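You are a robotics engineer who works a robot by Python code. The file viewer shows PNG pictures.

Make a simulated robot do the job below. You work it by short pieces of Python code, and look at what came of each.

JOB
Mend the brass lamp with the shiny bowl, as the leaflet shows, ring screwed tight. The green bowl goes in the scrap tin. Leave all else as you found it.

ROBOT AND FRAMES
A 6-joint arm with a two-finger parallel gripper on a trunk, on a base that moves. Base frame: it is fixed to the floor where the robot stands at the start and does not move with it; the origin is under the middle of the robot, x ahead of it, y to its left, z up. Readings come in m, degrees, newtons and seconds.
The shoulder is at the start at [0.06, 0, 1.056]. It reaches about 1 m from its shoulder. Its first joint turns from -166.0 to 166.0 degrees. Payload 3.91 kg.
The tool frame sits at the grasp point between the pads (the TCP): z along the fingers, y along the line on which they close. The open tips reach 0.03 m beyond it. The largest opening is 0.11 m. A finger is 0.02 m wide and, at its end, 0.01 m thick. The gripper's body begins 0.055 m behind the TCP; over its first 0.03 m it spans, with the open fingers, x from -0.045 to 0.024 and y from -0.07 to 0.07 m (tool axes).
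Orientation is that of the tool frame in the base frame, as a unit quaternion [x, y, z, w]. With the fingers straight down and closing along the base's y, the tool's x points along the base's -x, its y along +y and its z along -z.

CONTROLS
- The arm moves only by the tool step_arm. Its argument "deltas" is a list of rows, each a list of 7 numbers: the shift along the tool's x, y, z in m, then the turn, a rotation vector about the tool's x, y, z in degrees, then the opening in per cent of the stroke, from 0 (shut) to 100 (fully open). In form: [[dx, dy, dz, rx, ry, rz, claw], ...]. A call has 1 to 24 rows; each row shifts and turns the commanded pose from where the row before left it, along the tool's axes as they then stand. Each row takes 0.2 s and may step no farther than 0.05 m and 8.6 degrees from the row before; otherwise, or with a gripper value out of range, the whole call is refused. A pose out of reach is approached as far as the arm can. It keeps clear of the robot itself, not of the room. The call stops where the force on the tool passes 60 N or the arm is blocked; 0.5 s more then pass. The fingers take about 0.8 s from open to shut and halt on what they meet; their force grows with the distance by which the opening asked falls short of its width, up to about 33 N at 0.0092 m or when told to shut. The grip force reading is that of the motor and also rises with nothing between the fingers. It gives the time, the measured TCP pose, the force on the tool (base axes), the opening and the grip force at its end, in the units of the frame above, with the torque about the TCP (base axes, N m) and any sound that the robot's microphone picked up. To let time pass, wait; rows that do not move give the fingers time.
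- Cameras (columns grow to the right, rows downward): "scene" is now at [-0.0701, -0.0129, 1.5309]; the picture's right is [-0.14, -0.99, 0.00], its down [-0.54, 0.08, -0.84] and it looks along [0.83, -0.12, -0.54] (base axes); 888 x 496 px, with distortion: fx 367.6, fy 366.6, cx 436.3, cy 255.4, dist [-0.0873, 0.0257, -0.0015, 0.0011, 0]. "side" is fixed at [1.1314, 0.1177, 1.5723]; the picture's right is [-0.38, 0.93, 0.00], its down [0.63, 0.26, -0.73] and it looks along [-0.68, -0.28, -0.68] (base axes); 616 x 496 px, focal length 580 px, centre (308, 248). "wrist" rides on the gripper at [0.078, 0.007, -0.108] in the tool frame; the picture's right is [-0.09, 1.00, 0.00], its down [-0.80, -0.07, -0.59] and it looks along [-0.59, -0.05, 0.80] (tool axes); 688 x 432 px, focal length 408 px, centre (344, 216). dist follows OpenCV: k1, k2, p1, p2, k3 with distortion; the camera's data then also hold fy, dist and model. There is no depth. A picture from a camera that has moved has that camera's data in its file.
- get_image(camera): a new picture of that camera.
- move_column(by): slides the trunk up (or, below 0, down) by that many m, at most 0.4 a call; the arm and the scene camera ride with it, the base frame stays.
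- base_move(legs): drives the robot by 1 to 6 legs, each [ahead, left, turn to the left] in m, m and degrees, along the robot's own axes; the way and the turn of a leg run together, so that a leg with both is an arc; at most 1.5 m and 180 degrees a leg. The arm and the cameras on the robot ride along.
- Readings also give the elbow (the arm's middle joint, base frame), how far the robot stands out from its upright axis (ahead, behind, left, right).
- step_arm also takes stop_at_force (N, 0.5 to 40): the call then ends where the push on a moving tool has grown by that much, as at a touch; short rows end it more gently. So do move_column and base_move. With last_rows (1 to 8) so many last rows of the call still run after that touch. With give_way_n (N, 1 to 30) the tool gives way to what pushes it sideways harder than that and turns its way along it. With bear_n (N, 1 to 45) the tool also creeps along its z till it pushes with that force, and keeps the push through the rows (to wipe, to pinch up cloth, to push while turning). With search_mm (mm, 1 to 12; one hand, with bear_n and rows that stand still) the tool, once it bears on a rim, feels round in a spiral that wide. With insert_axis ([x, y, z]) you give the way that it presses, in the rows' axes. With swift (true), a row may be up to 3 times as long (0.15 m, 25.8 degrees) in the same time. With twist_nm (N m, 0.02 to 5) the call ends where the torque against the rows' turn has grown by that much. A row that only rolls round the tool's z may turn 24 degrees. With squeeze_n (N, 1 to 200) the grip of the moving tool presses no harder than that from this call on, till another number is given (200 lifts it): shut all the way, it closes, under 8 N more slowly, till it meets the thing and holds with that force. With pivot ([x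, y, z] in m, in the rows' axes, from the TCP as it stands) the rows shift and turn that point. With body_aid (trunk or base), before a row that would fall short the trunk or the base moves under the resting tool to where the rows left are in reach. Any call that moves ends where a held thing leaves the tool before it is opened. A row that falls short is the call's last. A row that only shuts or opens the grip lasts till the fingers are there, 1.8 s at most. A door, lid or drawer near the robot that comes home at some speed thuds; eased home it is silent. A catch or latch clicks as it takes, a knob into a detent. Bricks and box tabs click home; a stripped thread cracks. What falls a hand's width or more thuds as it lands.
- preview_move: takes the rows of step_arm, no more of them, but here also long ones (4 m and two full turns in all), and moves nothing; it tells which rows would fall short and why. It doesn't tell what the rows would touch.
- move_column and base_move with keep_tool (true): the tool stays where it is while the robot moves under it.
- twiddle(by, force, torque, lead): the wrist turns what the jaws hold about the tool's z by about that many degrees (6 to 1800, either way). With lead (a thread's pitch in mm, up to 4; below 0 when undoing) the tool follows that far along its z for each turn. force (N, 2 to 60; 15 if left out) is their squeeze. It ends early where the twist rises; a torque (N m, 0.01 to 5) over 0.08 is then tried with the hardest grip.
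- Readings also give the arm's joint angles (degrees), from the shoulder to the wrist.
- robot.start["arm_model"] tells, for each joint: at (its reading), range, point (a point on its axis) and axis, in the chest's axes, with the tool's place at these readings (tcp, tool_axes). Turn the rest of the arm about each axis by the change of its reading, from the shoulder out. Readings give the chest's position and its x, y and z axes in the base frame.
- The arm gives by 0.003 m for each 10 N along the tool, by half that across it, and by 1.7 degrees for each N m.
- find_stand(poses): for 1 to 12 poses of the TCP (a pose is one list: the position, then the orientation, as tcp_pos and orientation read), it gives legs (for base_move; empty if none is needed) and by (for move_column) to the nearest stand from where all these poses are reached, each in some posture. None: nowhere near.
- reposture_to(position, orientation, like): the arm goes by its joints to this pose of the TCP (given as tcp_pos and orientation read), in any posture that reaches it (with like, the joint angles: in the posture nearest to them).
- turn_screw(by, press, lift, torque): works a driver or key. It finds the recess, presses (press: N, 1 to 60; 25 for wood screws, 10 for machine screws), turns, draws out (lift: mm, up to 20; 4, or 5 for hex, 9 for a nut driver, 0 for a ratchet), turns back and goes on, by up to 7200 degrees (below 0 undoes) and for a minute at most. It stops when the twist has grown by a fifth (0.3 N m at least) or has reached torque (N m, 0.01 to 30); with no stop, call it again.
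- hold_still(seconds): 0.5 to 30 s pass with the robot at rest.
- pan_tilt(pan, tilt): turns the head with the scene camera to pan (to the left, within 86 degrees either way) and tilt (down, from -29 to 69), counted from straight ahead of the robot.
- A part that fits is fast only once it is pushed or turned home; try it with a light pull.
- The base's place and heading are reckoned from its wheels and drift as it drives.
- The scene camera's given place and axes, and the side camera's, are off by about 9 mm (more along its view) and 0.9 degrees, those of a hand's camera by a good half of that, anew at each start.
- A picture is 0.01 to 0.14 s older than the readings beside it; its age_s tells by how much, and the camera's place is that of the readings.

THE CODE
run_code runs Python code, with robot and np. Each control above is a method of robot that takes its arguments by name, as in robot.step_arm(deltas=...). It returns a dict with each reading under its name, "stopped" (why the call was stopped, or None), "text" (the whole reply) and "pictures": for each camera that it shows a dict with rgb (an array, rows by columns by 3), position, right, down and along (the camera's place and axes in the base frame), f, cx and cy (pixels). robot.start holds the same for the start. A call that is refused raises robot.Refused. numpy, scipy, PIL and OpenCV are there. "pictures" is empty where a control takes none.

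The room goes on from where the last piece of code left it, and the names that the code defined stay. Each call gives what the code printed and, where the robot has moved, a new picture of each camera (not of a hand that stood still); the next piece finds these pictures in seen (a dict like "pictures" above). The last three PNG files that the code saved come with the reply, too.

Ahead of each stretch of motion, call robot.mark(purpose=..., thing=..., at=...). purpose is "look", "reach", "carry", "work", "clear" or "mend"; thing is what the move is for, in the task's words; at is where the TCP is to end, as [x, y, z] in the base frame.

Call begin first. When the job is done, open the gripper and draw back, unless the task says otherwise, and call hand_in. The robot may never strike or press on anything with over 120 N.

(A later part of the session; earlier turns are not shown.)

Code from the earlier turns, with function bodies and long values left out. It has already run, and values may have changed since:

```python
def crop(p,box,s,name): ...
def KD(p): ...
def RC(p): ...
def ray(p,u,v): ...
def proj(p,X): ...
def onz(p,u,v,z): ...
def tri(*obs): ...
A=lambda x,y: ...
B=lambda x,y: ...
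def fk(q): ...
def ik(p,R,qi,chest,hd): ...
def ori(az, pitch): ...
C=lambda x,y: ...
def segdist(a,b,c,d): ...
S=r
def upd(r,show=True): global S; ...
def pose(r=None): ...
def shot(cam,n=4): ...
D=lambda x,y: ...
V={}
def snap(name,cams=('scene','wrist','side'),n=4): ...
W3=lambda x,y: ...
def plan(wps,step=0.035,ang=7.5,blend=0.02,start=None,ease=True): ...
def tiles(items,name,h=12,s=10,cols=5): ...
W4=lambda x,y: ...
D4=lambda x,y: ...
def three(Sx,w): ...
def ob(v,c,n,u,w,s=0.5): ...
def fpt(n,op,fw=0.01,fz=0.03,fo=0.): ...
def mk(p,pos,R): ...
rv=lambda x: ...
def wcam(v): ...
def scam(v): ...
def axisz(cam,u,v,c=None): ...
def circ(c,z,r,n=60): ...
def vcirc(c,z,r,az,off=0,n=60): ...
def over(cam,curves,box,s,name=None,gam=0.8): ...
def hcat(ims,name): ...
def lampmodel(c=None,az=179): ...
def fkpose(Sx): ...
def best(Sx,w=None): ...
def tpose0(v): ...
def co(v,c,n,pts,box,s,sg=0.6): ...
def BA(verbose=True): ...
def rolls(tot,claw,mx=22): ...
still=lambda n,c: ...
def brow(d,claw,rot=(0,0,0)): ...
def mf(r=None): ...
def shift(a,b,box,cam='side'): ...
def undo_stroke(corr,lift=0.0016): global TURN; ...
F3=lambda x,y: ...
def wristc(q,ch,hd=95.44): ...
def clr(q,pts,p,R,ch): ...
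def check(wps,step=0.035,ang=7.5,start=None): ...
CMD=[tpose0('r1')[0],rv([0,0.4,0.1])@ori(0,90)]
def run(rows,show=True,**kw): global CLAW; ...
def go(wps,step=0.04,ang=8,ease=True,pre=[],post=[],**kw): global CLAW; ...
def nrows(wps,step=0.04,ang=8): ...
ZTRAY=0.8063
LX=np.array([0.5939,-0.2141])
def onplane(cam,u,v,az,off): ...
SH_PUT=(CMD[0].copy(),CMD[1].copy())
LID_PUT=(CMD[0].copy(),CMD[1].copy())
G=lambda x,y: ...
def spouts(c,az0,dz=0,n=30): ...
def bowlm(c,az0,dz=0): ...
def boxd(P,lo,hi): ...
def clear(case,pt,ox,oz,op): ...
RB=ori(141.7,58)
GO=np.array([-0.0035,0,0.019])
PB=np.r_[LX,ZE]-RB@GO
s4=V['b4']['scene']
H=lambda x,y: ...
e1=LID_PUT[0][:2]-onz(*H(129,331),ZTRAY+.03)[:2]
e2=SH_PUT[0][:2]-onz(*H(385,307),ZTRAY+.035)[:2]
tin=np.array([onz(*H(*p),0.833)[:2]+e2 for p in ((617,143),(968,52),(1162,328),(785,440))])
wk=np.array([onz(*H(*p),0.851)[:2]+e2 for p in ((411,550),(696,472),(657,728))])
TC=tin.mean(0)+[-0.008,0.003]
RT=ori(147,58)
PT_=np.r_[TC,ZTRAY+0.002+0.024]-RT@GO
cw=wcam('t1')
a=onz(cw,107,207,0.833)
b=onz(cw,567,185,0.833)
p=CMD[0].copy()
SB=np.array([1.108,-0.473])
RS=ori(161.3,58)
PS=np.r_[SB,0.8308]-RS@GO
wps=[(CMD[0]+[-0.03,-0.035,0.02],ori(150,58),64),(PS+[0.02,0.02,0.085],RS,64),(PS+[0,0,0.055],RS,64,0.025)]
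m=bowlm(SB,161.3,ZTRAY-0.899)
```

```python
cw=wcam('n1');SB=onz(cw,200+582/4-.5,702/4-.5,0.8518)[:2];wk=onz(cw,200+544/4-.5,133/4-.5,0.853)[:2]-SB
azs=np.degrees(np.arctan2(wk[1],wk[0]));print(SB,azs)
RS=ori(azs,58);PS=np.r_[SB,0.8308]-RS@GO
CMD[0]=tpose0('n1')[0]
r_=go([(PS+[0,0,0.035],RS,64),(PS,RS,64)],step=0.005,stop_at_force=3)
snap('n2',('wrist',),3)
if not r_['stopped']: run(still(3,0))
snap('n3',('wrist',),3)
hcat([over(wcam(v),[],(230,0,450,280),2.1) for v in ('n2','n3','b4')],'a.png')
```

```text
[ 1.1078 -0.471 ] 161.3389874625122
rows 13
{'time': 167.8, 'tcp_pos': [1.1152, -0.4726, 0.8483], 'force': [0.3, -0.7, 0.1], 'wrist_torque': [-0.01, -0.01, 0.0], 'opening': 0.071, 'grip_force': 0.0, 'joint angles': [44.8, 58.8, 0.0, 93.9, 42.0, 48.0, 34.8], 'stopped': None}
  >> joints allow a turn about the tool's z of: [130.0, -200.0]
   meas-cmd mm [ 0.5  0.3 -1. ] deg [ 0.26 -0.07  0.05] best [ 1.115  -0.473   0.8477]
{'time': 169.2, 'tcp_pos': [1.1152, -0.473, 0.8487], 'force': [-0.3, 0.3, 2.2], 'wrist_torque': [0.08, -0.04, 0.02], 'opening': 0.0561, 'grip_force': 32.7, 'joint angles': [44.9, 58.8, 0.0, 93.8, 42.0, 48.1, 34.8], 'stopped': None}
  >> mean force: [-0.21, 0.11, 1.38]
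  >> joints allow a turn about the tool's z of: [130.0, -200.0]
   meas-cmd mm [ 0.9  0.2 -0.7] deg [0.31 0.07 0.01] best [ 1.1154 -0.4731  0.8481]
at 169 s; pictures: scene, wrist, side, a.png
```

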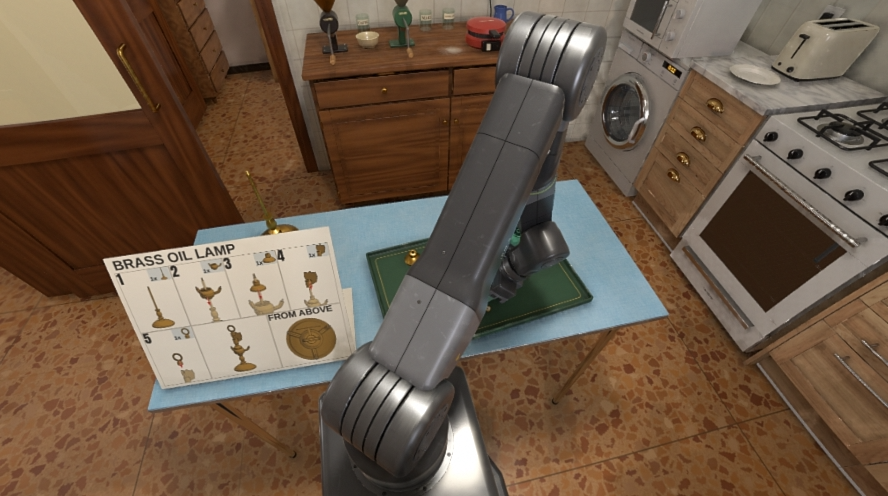

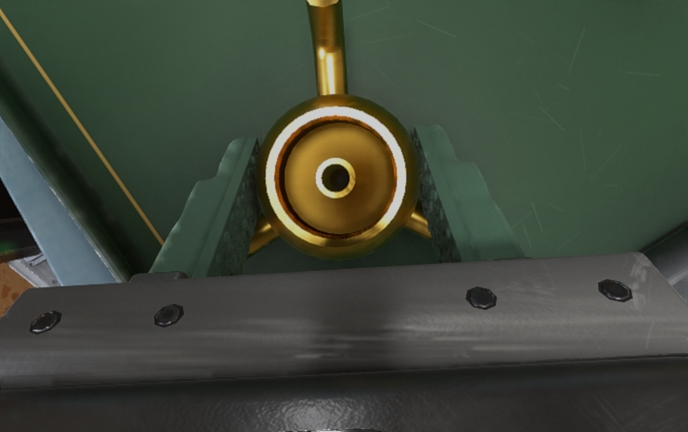

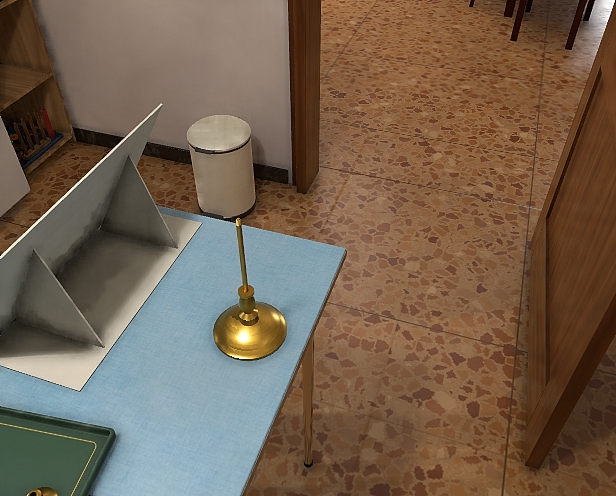

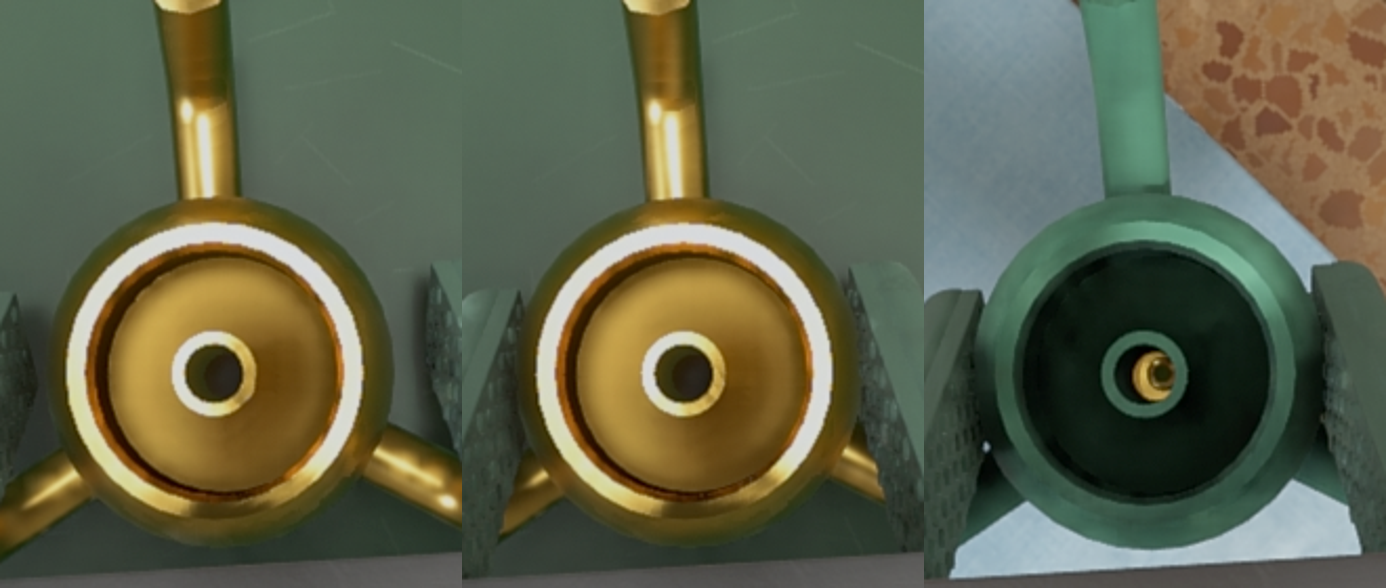

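```python
robot.mark(purpose="carry",thing="the shiny bowl, onto the lamp's rod",at=[float(v) for v in PB])
p=CMD[0].copy()
wps=[(p+[0,0,0.03],RS,0,0.02),(p+[0,0,0.09],RS,0),([0.95,-0.32,1.10],ori(148,58),0),(PB+[0.08,-0.015,0.19],RB,0),(PB+[0,0,0.185],RB,0,0.03),(PB+[0,0,0.158],RB,0,0.015)]
check(wps,0.045,8,start=tuple(CMD));print(robot.preview_move(deltas=plan(wps,0.045,8,start=tuple(CMD))[0][:24])['text'])
go(wps,0.045)
snap('n4')
hcat([over(wcam(v),[],(305,148,365,208),11) for v in ('n4','b4')],'a.png')
hcat([over(scam(v),[],(190,150,290,260),6) for v in ('n4','b4')],'b.png')
```

```text
0 [ 1.1145 -0.4733  0.8537] [45. 58.  0. 94. 42. 48. 36.] 0.0 leaflet [0.376 0.374 0.312]
3 [ 1.1059 -0.4653  0.9388] [43. 46.  0. 97. 38. 55. 45.] 0.0 leaflet [0.379 0.322 0.294]
6 [ 1.0312 -0.3956  1.0205] [29. 35.  0. 96. 40. 56. 66.] 0.0 leaflet [0.333 0.227 0.244]
9 [ 0.9479 -0.3239  1.0938] [15. 29.  0. 89. 37. 55. 91.] 0.0 leaflet [0.315 0.179 0.249]
12 [ 0.825  -0.28    1.1148] [ -1.  30.   0.  85.  33.  47. 113.] 0.0 leaflet [0.283 0.17  0.252]
15 [ 0.6991 -0.2401  1.1292] [-16.  35.   0.  76.  23.  43. 135.] 0.0 leaflet [0.292 0.217 0.296]
18 [ 0.6096 -0.2204  1.1251] [-24.  40.   0.  68.  17.  43. 148.] 0.0 leaflet [0.286 0.239 0.313]
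21 [ 0.5995 -0.2185  1.1   ] [-25.  43.   0.  69.  18.  40. 147.] 0.0 leaflet [0.266 0.232 0.3  ]
every row is in reach
rows 22
{'time': 174.6, 'tcp_pos': [0.5992, -0.2192, 1.1023], 'force': [-0.6, 0.6, -2.8], 'wrist_torque': [-0.02, 0.0, -0.02], 'opening': 0.0561, 'grip_force': 33.5, 'joint angles': [-24.5, 42.0, 0.0, 69.5, 17.7, 39.6, 146.9], 'stopped': None}
  >> joints allow a turn about the tool's z of: [20.0, -320.0]
   meas-cmd mm [-1.2 -2.   1.9] deg [ 0.36 -0.22  0.35] best [ 0.5983 -0.2205  1.1019]
at 175 s; pictures: scene, wrist, side, a.png, b.png
```

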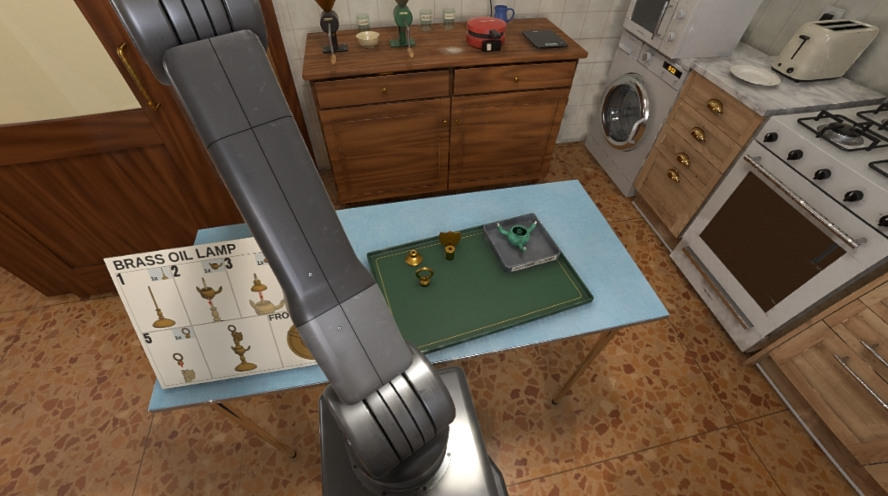

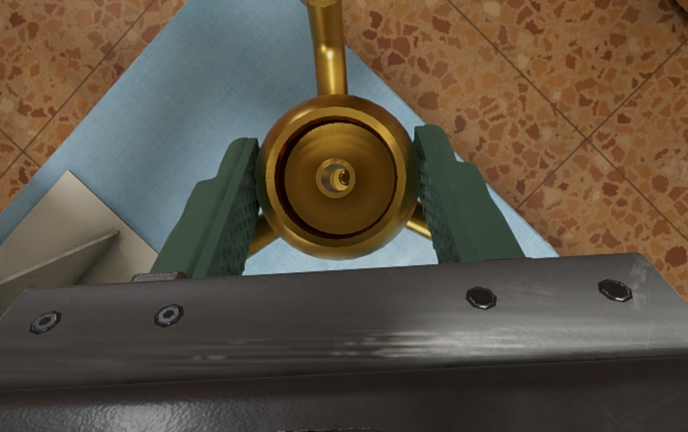

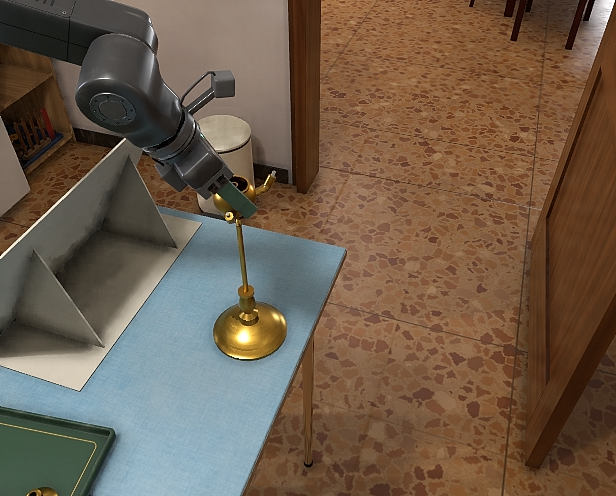

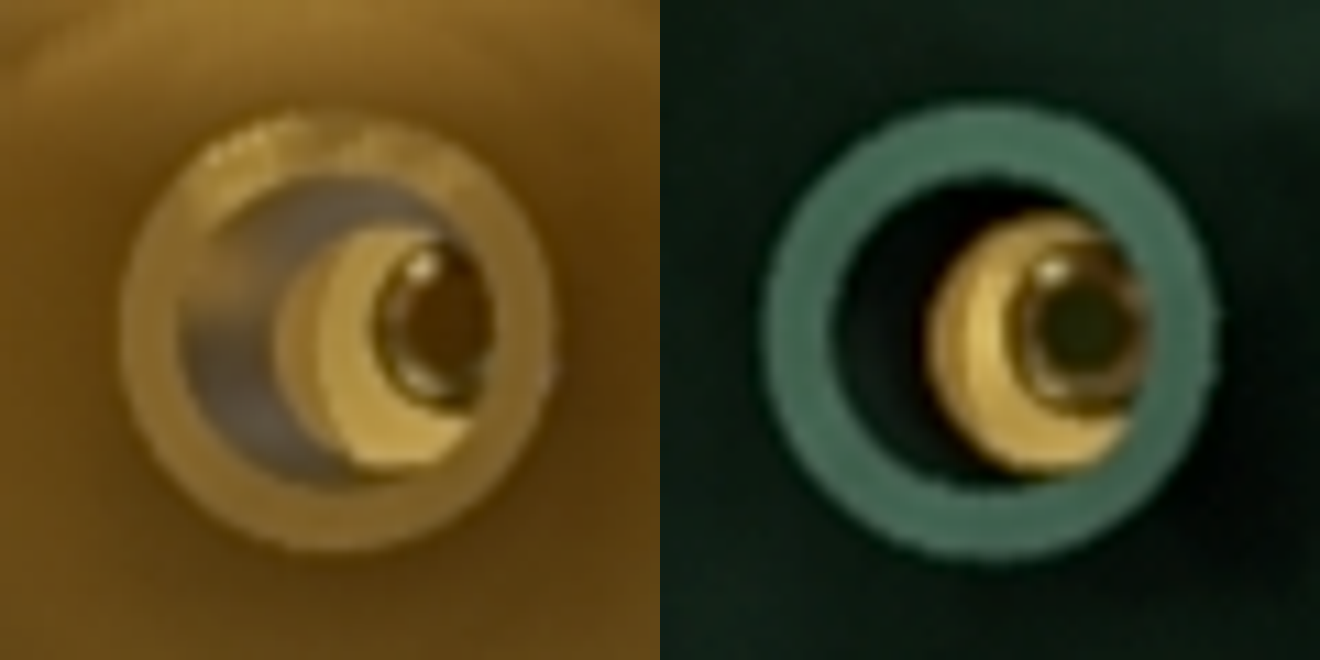

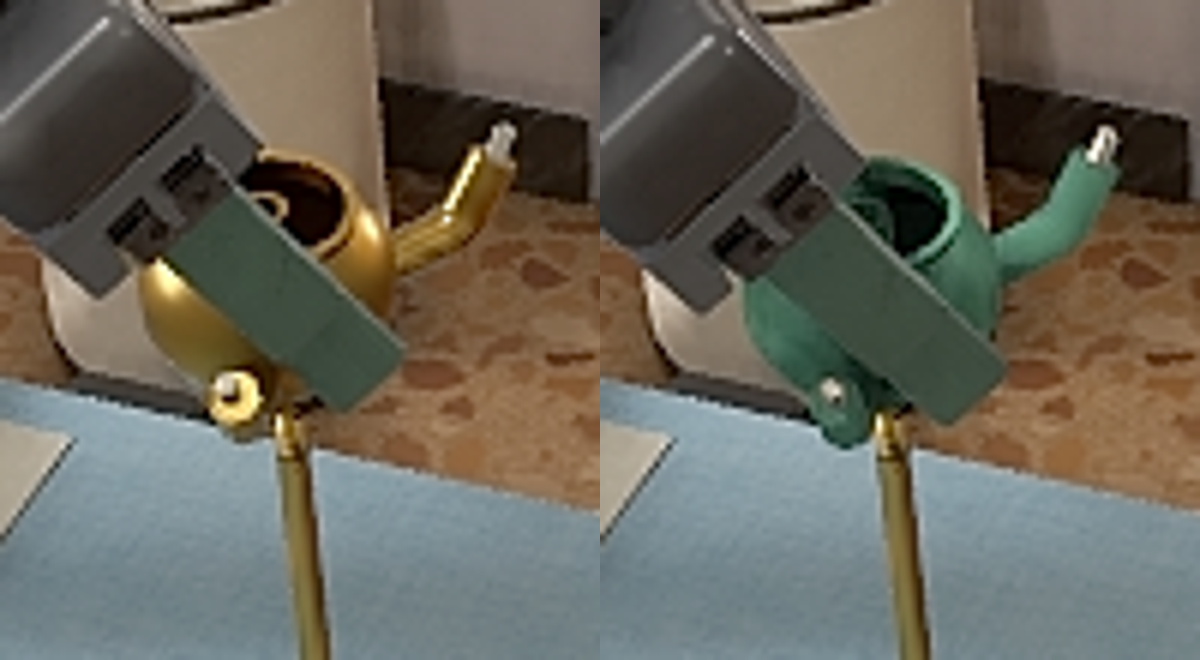

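```python
cw=wcam('n4');N4=lambda x,y:(305+x/11-.5,148+y/11-.5)
tip=onz(cw,*N4(452,325),1.046);zb=tpose0('n4')[0][2]-0.0418
hb=onz(cw,*N4(393,345),zb);ht=onz(cw,*N4(338,331),zb+0.0455);print(tip,hb,ht)
d=np.r_[(tip-hb)[:2],0];print(d)
CMD[0]=tpose0('n4')[0];p=CMD[0].copy()
go([(p+d+[0,0,-0.006],RB,0,0.003),(p+d+[0,0,-0.03],RB,0,0.003),(p+d+[0,0,-0.062],RB,0,0.005)],stop_at_force=4)
snap('n5',('wrist','side'),3)
hcat([over(wcam('n5'),[],(305,148,365,208),11),over(scam('n5'),[],(190,170,290,280),6)],'a.png')
```

```text
[ 0.5938 -0.2144  1.046 ] [ 0.5932 -0.2165  1.0602] [ 0.5931 -0.2165  1.1057]
[0.0006 0.0021 0.    ]
rows 19
{'time': 178.7, 'tcp_pos': [0.5997, -0.2175, 1.0396], 'force': [0.3, -0.7, -2.1], 'wrist_torque': [-0.04, -0.04, -0.02], 'opening': 0.0561, 'grip_force': 33.3, 'joint angles': [-24.1, 47.0, 0.0, 71.4, 21.1, 33.3, 142.6], 'stopped': None}
  >> joints allow a turn about the tool's z of: [30.0, -310.0]
   meas-cmd mm [-0.   0.6 -0.7] deg [ 0.29 -0.22  0.31] best [ 0.5992 -0.2183  1.0393]
at 179 s; pictures: scene, wrist, side, a.png
```

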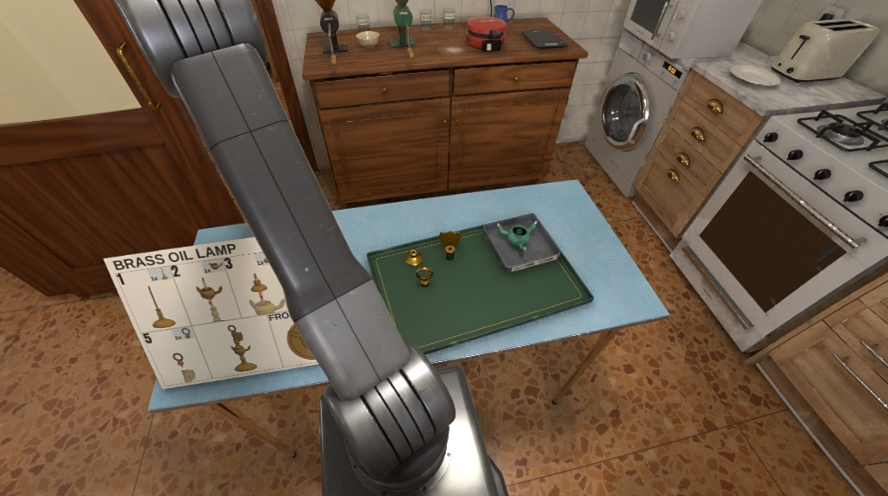

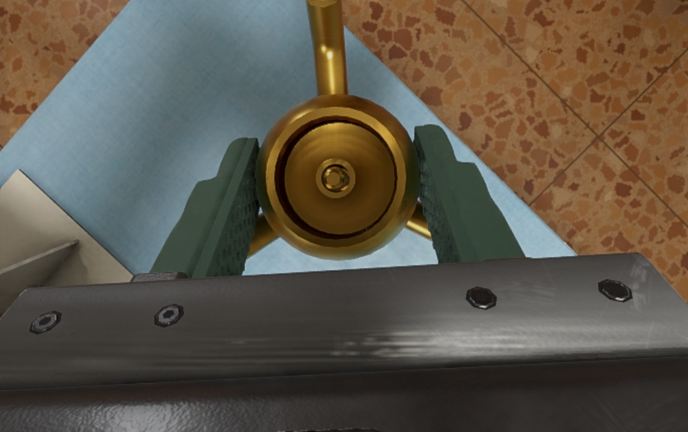

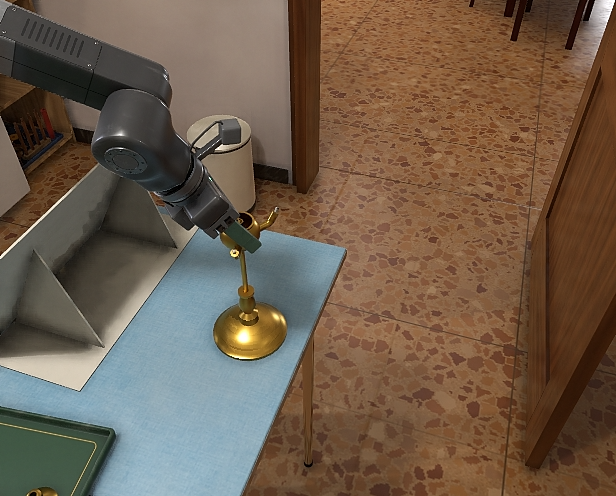

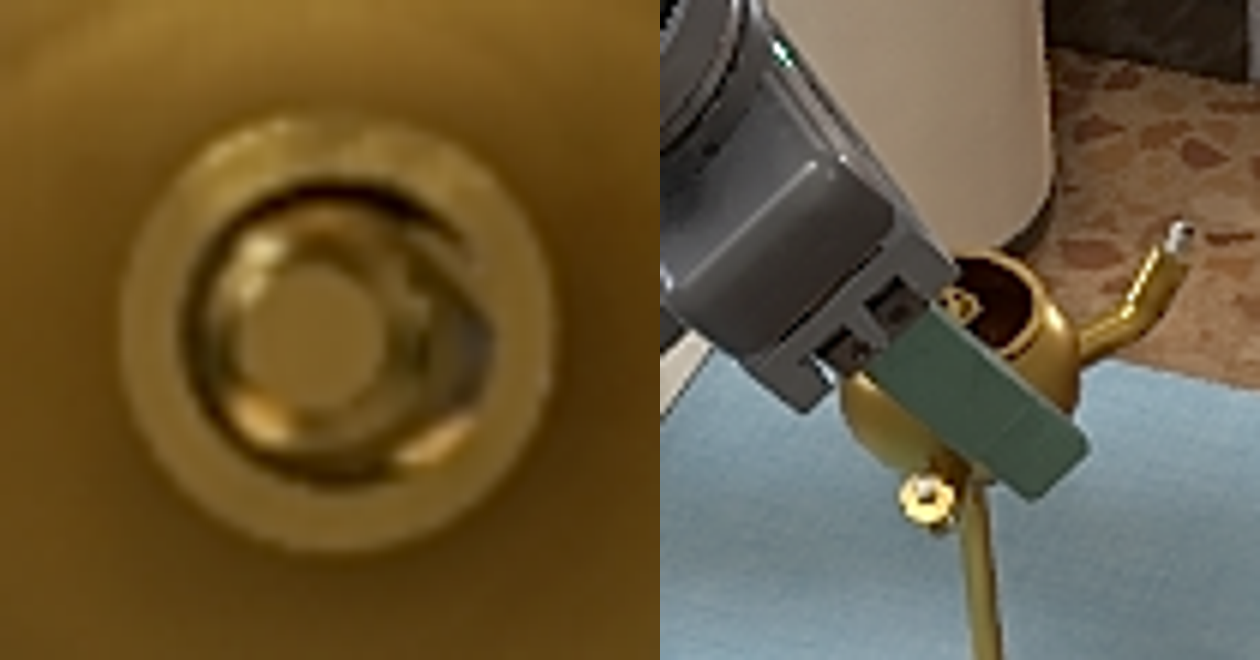

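```python
c=CMD[0][:2]+[-0.0004,-0.0006];c2=c+[-0.0001,-0.0002]
go([(np.r_[c,1.03],RB,0,0.005),(np.r_[c2,0.948],RB,0,0.0075),(np.r_[c2,0.935],RB,0,0.0016)],ease=False,stop_at_force=4)
snap('n6',('wrist','side'),3)
hcat([over(scam(v),[],(190,190,300,340),5.5) for v in ('n6','b3')],'a.png')
```

```text
rows 22
{'time': 184.1, 'tcp_pos': [0.5988, -0.2164, 0.9435], 'force': [0.8, 1.0, 0.1], 'wrist_torque': [0.04, -0.04, 0.01], 'opening': 0.0561, 'grip_force': 32.7, 'joint angles': [-23.8, 55.9, 0.0, 72.0, 28.7, 24.6, 133.8], 'stopped': "stopped in row 20: the force on the tool changed by as much as was asked; the commanded pose now lies on the row's line, as far along as the tool got"}
  >> joints allow a turn about the tool's z of: [40.0, -300.0]
  >> stopped in row 20: the force on the tool changed by as much as was asked; the commanded pose now lies on the row's line, as far along as the tool got
   meas-cmd mm [-0.3  1.8  8. ] deg [ 0.39 -0.13  0.34] best [ 0.5985 -0.2178  0.943 ]
STOPPED stopped in row 20: the force on the tool changed by as much as was asked; the commanded pose now lies on the row's line, as far along as the tool got
at 184 s; pictures: scene, wrist, side, a.png
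```

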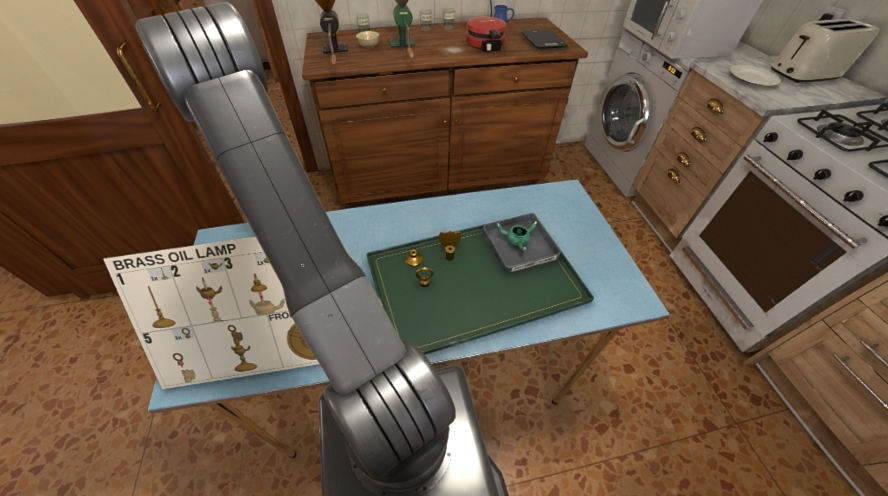

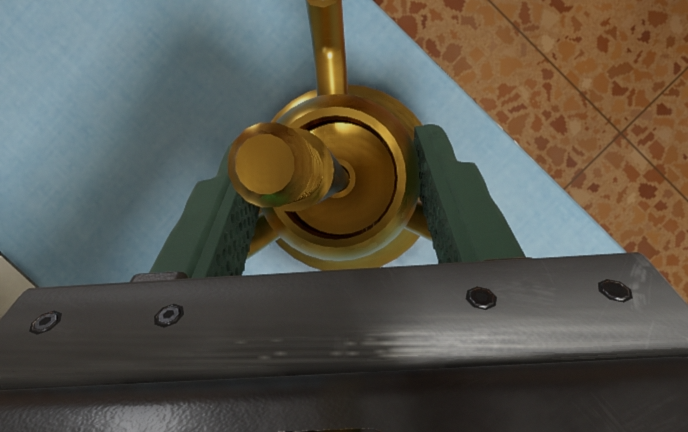

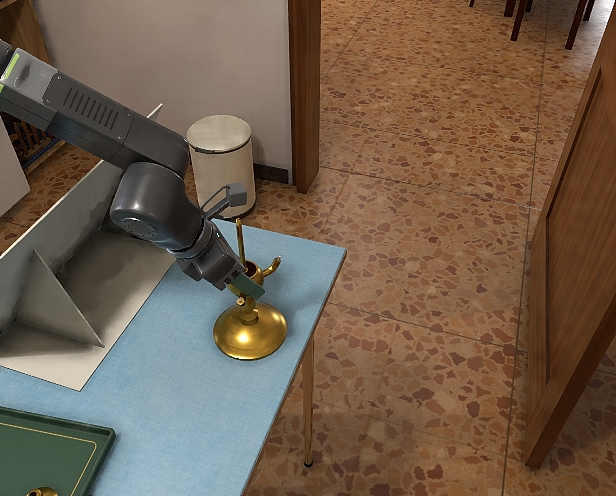

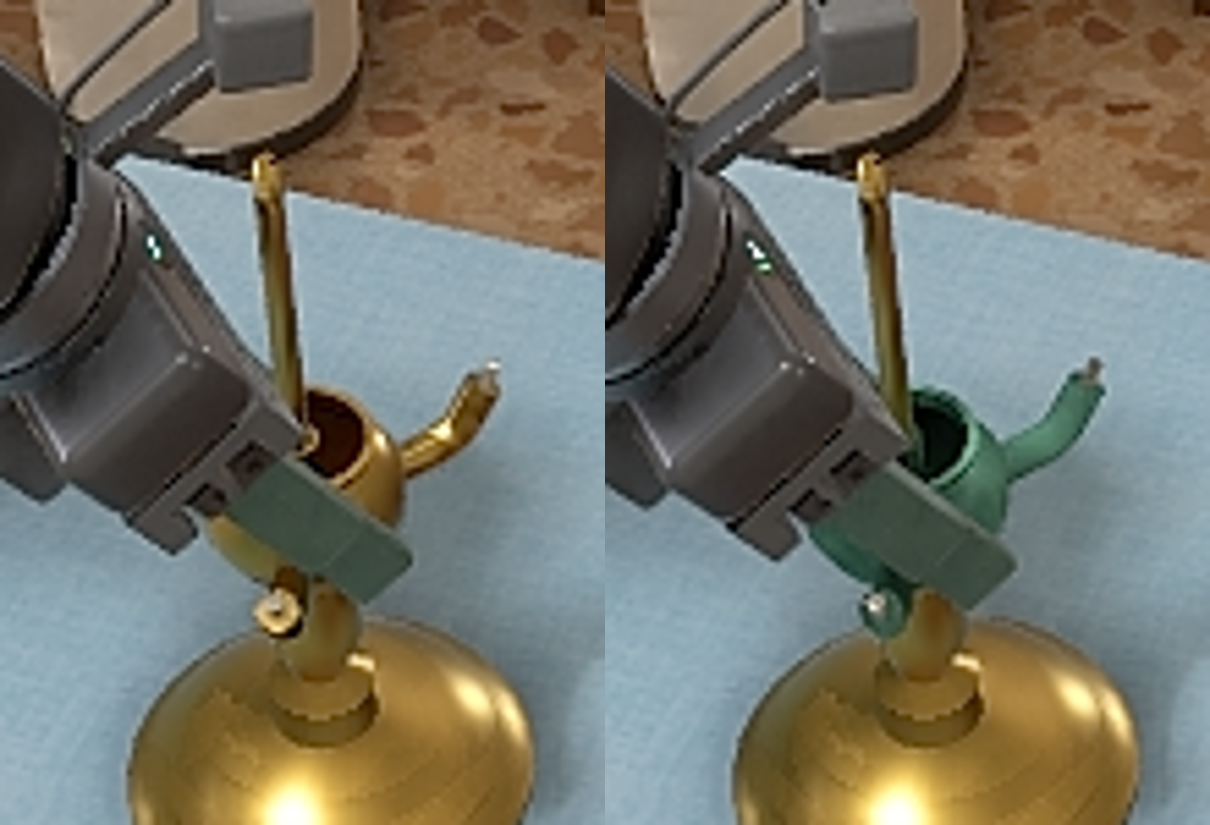

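```python
p=CMD[0].copy();back=p+[0,0,0.04]-RB[:,2]*0.10
robot.mark(purpose="clear",thing="the shiny bowl",at=[float(v) for v in back])
go([(p+[0.002,-0.0015,0.04],RB,64,0.018),(back,RB,60,0.035)],pre=still(1,64))
snap('n7',('wrist','side'),3)
pl=LID_PUT[0];RL=ori(230,90)
robot.mark(purpose="reach",thing="the lid",at=[float(v) for v in pl])
wps=[([0.80,-0.29,1.07],ori(165,67),45),([0.95,-0.325,0.99],ori(220,87),36),(pl+[0,0,0.08],RL,36),(pl+[0,0,0.03],RL,36,0.025)]
go(wps)
snap('k1')
def lidm(c,zb): return [circ(c,zb+0.0296,0.0044,16),circ(c,zb+0.026,0.0092,30),circ(c,zb+0.0015,0.0228,40)]
hcat([over(wcam('k1'),lidm(pl[:2],ZTRAY),(270,30,410,180),5),over(scam('k1'),bowlm(LX,141.7),(200,210,300,335),6)],'a.png')
```

```text
rows 9
{'time': 186.8, 'tcp_pos': [0.6423, -0.2521, 1.0693], 'force': [0.4, -0.6, -0.3], 'wrist_torque': [0.04, -0.02, -0.01], 'opening': 0.0664, 'grip_force': 0.1, 'joint angles': [-21.8, 39.7, 0.0, 79.2, 23.1, 33.4, 138.9], 'stopped': None}
  >> joints allow a turn about the tool's z of: [30.0, -310.0]
   meas-cmd mm [ 1.5 -1.7  0.9] deg [ 0.37 -0.24  0.26] best [ 0.6416 -0.2524  1.0688]
rows 17
{'time': 191.2, 'tcp_pos': [0.966, -0.3293, 0.8864], 'force': [-0.1, -0.1, -0.3], 'wrist_torque': [0.0, 0.01, 0.0], 'opening': 0.04, 'grip_force': 0.1, 'joint angles': [4.3, 53.1, 0.0, 93.0, 0.1, 33.5, 41.2], 'stopped': None}
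  >> joints allow a turn about the tool's z of: [130.0, -210.0]
   meas-cmd mm [1.1 0.9 0.2] deg [ 0.36  0.08 -0.12] best [ 0.9659 -0.3293  0.8864]
at 191 s; pictures: scene, wrist, side, a.png
```

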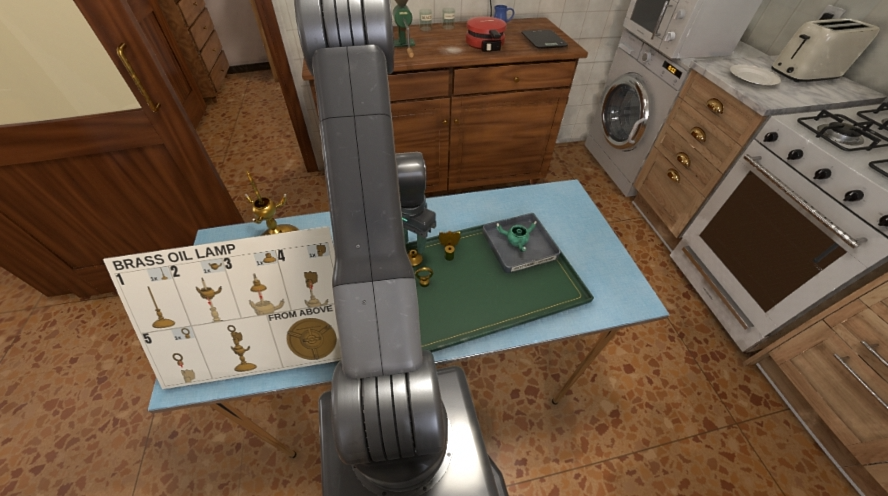

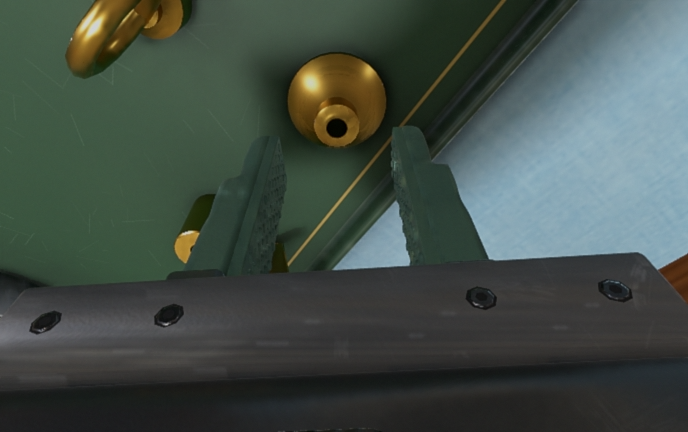

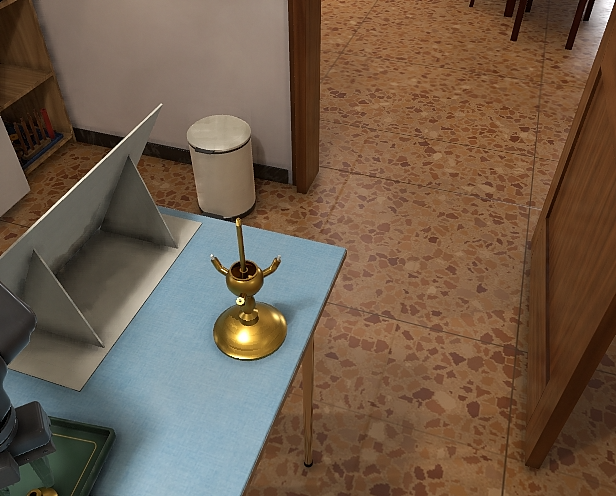

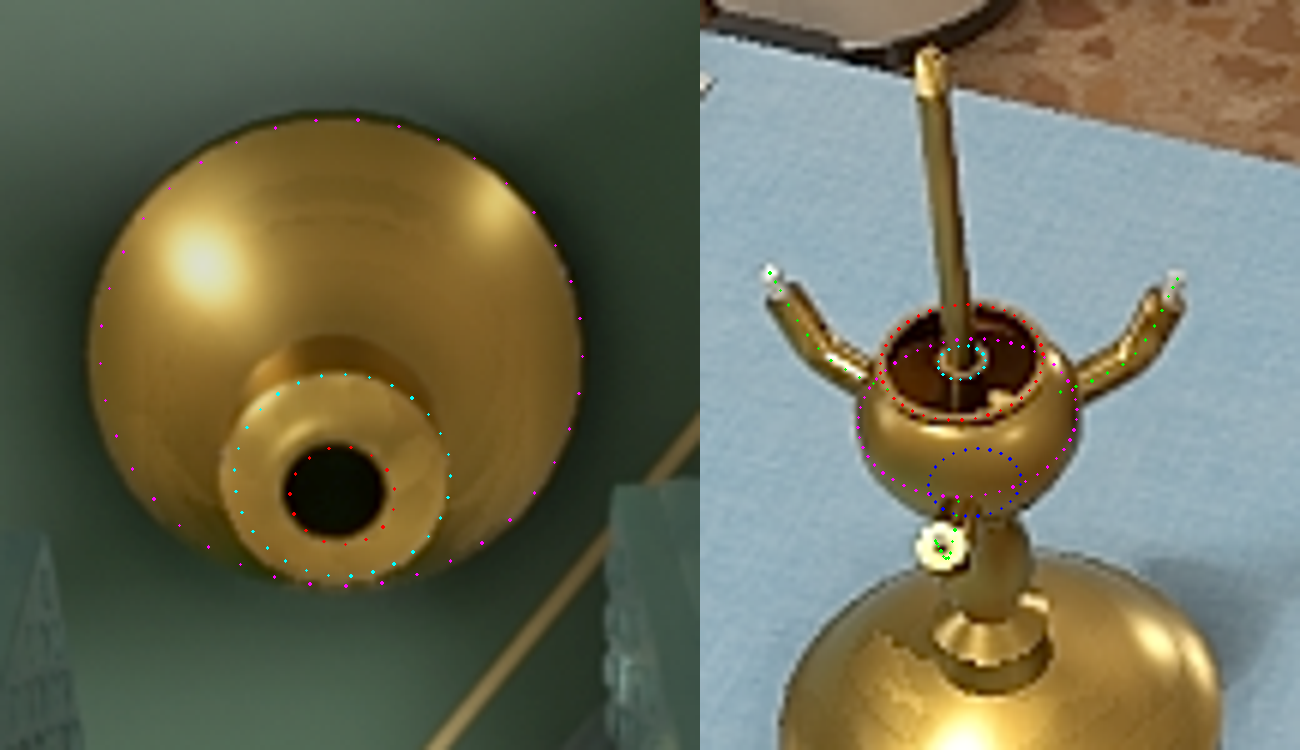

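```python
cw=wcam('k1');c=onz(cw,270+335/5-.5,30+491/5-.5,ZTRAY+0.0296);print(c)
CMD[0]=tpose0('k1')[0];CMD[1]=rv([0.25,-0.05,0.05])@CMD[1]
go([(np.r_[c[:2],0.87],RL,30),(np.r_[c[:2],0.8567],RL,26)],step=0.012,post=still(3,0))
snap('k2',('wrist',),3)
print('lid in hand vs before',shift('l5','k2',(315,135,360,190),'wrist'),shift('l5','k2',(280,68,396,120),'wrist'))
if 0.015<S['opening']<0.02:
    robot.mark(purpose="carry",thing="the lid, onto the shiny bowl",at=[0.594,-0.214,0.9955])
    p=CMD[0].copy()
    wps=[(p+[0,0,0.03],RL,0,0.02),(p+[0,0,0.12],RL,0),([0.87,-0.265,1.10],RL,0),([0.66,-0.222,1.135],RL,0),(np.r_[LX,1.13],RL,0,0.03),(np.r_[LX,1.1053],RL,0,0.015)]
    go(wps,0.045)
    snap('k3')
    hcat([over(wcam(v),[],(230,0,490,220),2.6) for v in ('k3','l3')],'a.png')
    hcat([over(scam(v),[],(195,150,295,300),6) for v in ('k3','l3')],'b.png')
```

```text
[ 0.9649 -0.331   0.8359]
rows 8
{'time': 193.6, 'tcp_pos': [0.9655, -0.3308, 0.857], 'force': [0.0, -0.2, -0.3], 'wrist_torque': [-0.01, 0.0, 0.02], 'opening': 0.0166, 'grip_force': 33.1, 'joint angles': [4.2, 56.8, 0.0, 92.5, 0.1, 30.6, 41.2], 'stopped': None}
  >> mean force: [0.0, 0.02, 0.14]
  >> joints allow a turn about the tool's z of: [130.0, -210.0]
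   meas-cmd mm [0.3 0.6 0.4] deg [ 0.05  0.13 -0.07] best [ 0.9653 -0.3304  0.8571]
lid in hand vs before [0.45 0.52] [-0.05  1.34]
rows 18
{'time': 198.3, 'tcp_pos': [0.5935, -0.2141, 1.1053], 'force': [0.4, 0.1, -0.1], 'wrist_torque': [-0.01, -0.03, 0.01], 'opening': 0.0166, 'grip_force': 33.4, 'joint angles': [-28.2, 53.7, 0.0, 45.0, 0.0, 81.1, 73.8], 'stopped': None}
  >> joints allow a turn about the tool's z of: [90.0, -240.0]
   meas-cmd mm [0.  0.3 0.5] deg [ 0.09  0.12 -0.13] best [ 0.5939 -0.2138  1.1058]
at 198 s; pictures: scene, wrist, side, a.png, b.png
```

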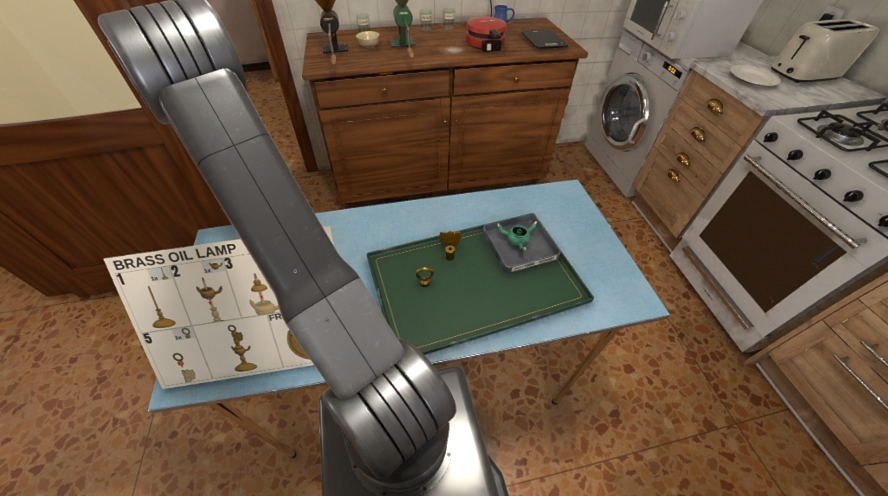

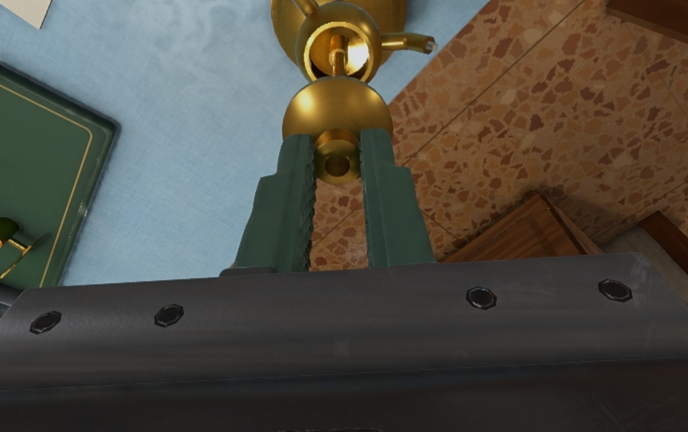

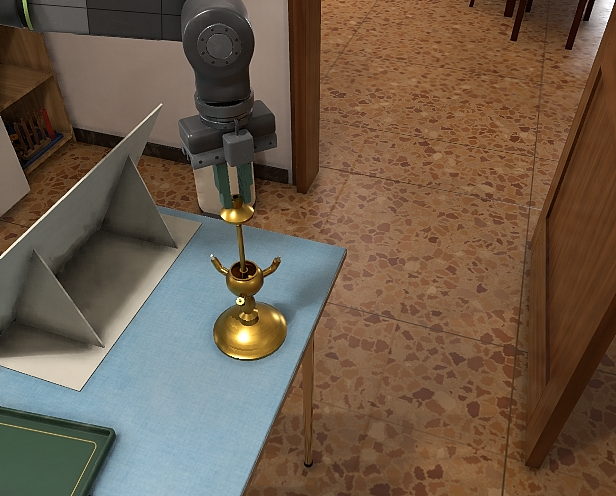

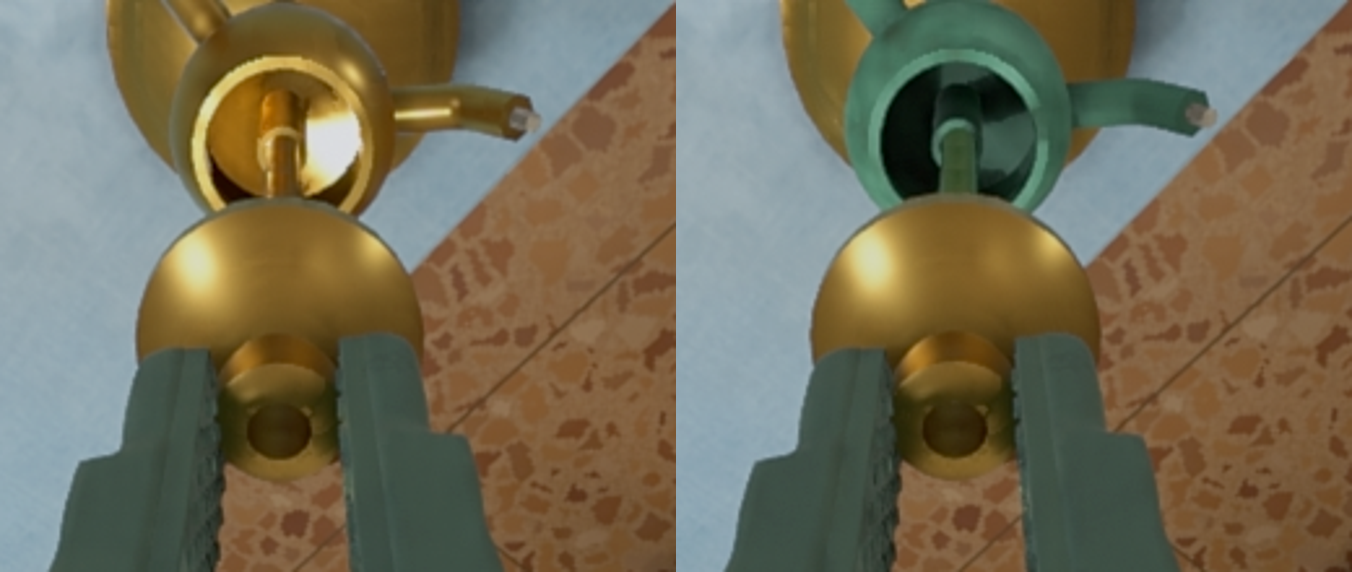

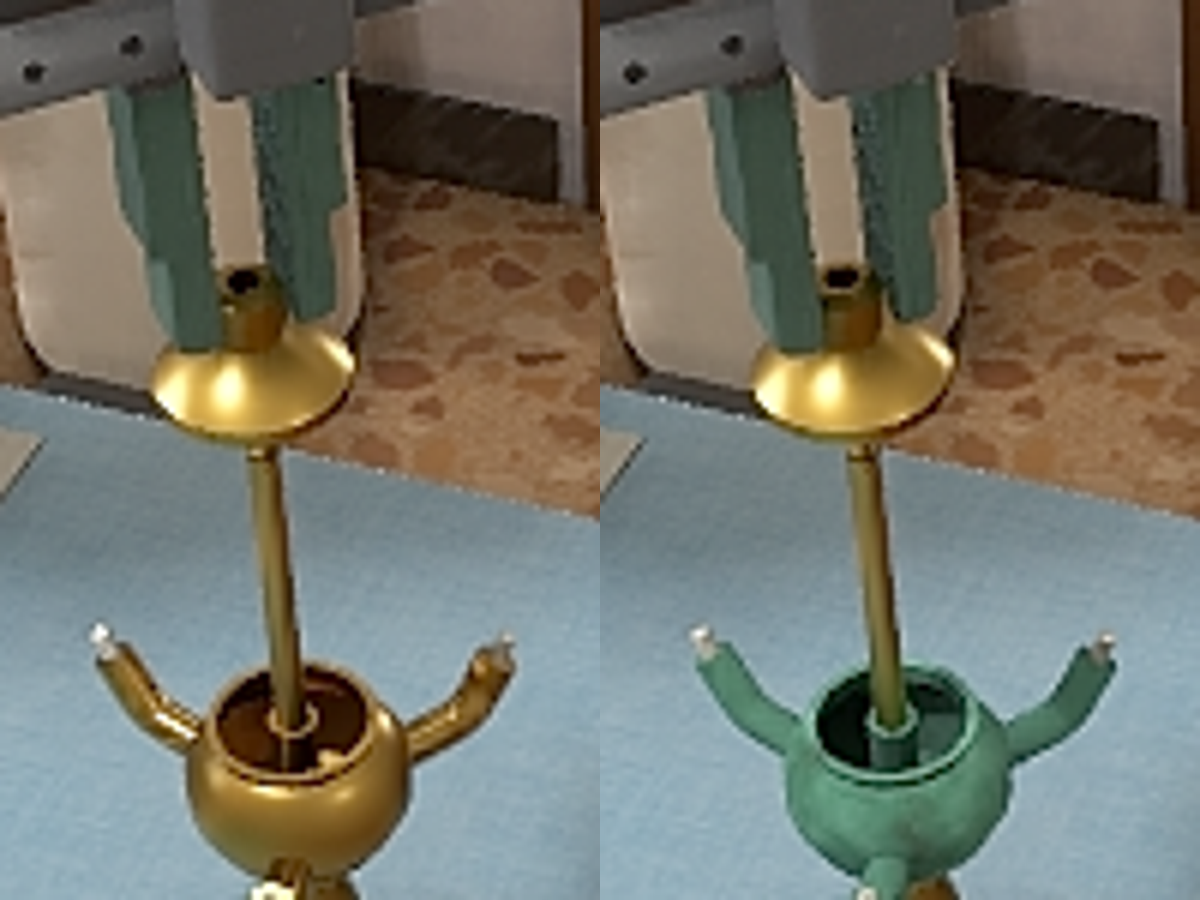

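```python
c=CMD[0][:2]+[-0.0004,-0.0002]
r_=go([(np.r_[c,1.078],RL,0,0.003),(np.r_[c,1.055],RL,0,0.005)],stop_at_force=3.5)
snap('k4',('wrist','side'),2)
if not r_['stopped'] and np.linalg.norm(S['force'][:2])<2.5:
    go([(np.r_[c,1.002],RL,0,0.0075),(np.r_[c,0.991],RL,0,0.0016)],ease=False,stop_at_force=3)
snap('k5',('wrist','side'),3)
hcat([over(wcam(v),[],(250,30,440,270),2.4) for v in ('k4','k5','l2')],'a.png')
hcat([over(scam(v),[],(195,200,295,320),6) for v in ('k5','l2')],'b.png')
```

```text
rows 16
{'time': 201.8, 'tcp_pos': [0.5945, -0.2132, 1.0543], 'force': [0.9, 0.5, 0.0], 'wrist_torque': [0.02, -0.04, 0.04], 'opening': 0.0166, 'grip_force': 32.6, 'joint angles': [-28.2, 56.3, 0.0, 48.4, 0.0, 75.2, 73.8], 'stopped': None}
  >> joints allow a turn about the tool's z of: [90.0, -240.0]
   meas-cmd mm [ 0.9  0.9 -0. ] deg [ 0.01  0.02 -0.13] best [ 0.5944 -0.2134  1.055 ]
rows 14
{'time': 205.7, 'tcp_pos': [0.5934, -0.2148, 0.9973], 'force': [1.5, 0.8, 0.2], 'wrist_torque': [-0.01, 0.02, 0.0], 'opening': 0.0166, 'grip_force': 32.6, 'joint angles': [-28.2, 60.0, 0.0, 51.0, 0.0, 68.9, 73.8], 'stopped': "stopped in row 13: the force on the tool changed by as much as was asked; the commanded pose now lies on the row's line, as far along as the tool got"}
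  >> joints allow a turn about the tool's z of: [90.0, -240.0]
  >> stopped in row 13: the force on the tool changed by as much as was asked; the commanded pose now lies on the row's line, as far along as the tool got
   meas-cmd mm [0.4 0.1 6.6] deg [ 0.01  0.02 -0.13] best [ 0.5939 -0.2142  0.9976]
STOPPED stopped in row 13: the force on the tool changed by as much as was asked; the commanded pose now lies on the row's line, as far along as the tool got
at 206 s; pictures: scene, wrist, side, a.png, b.png
```

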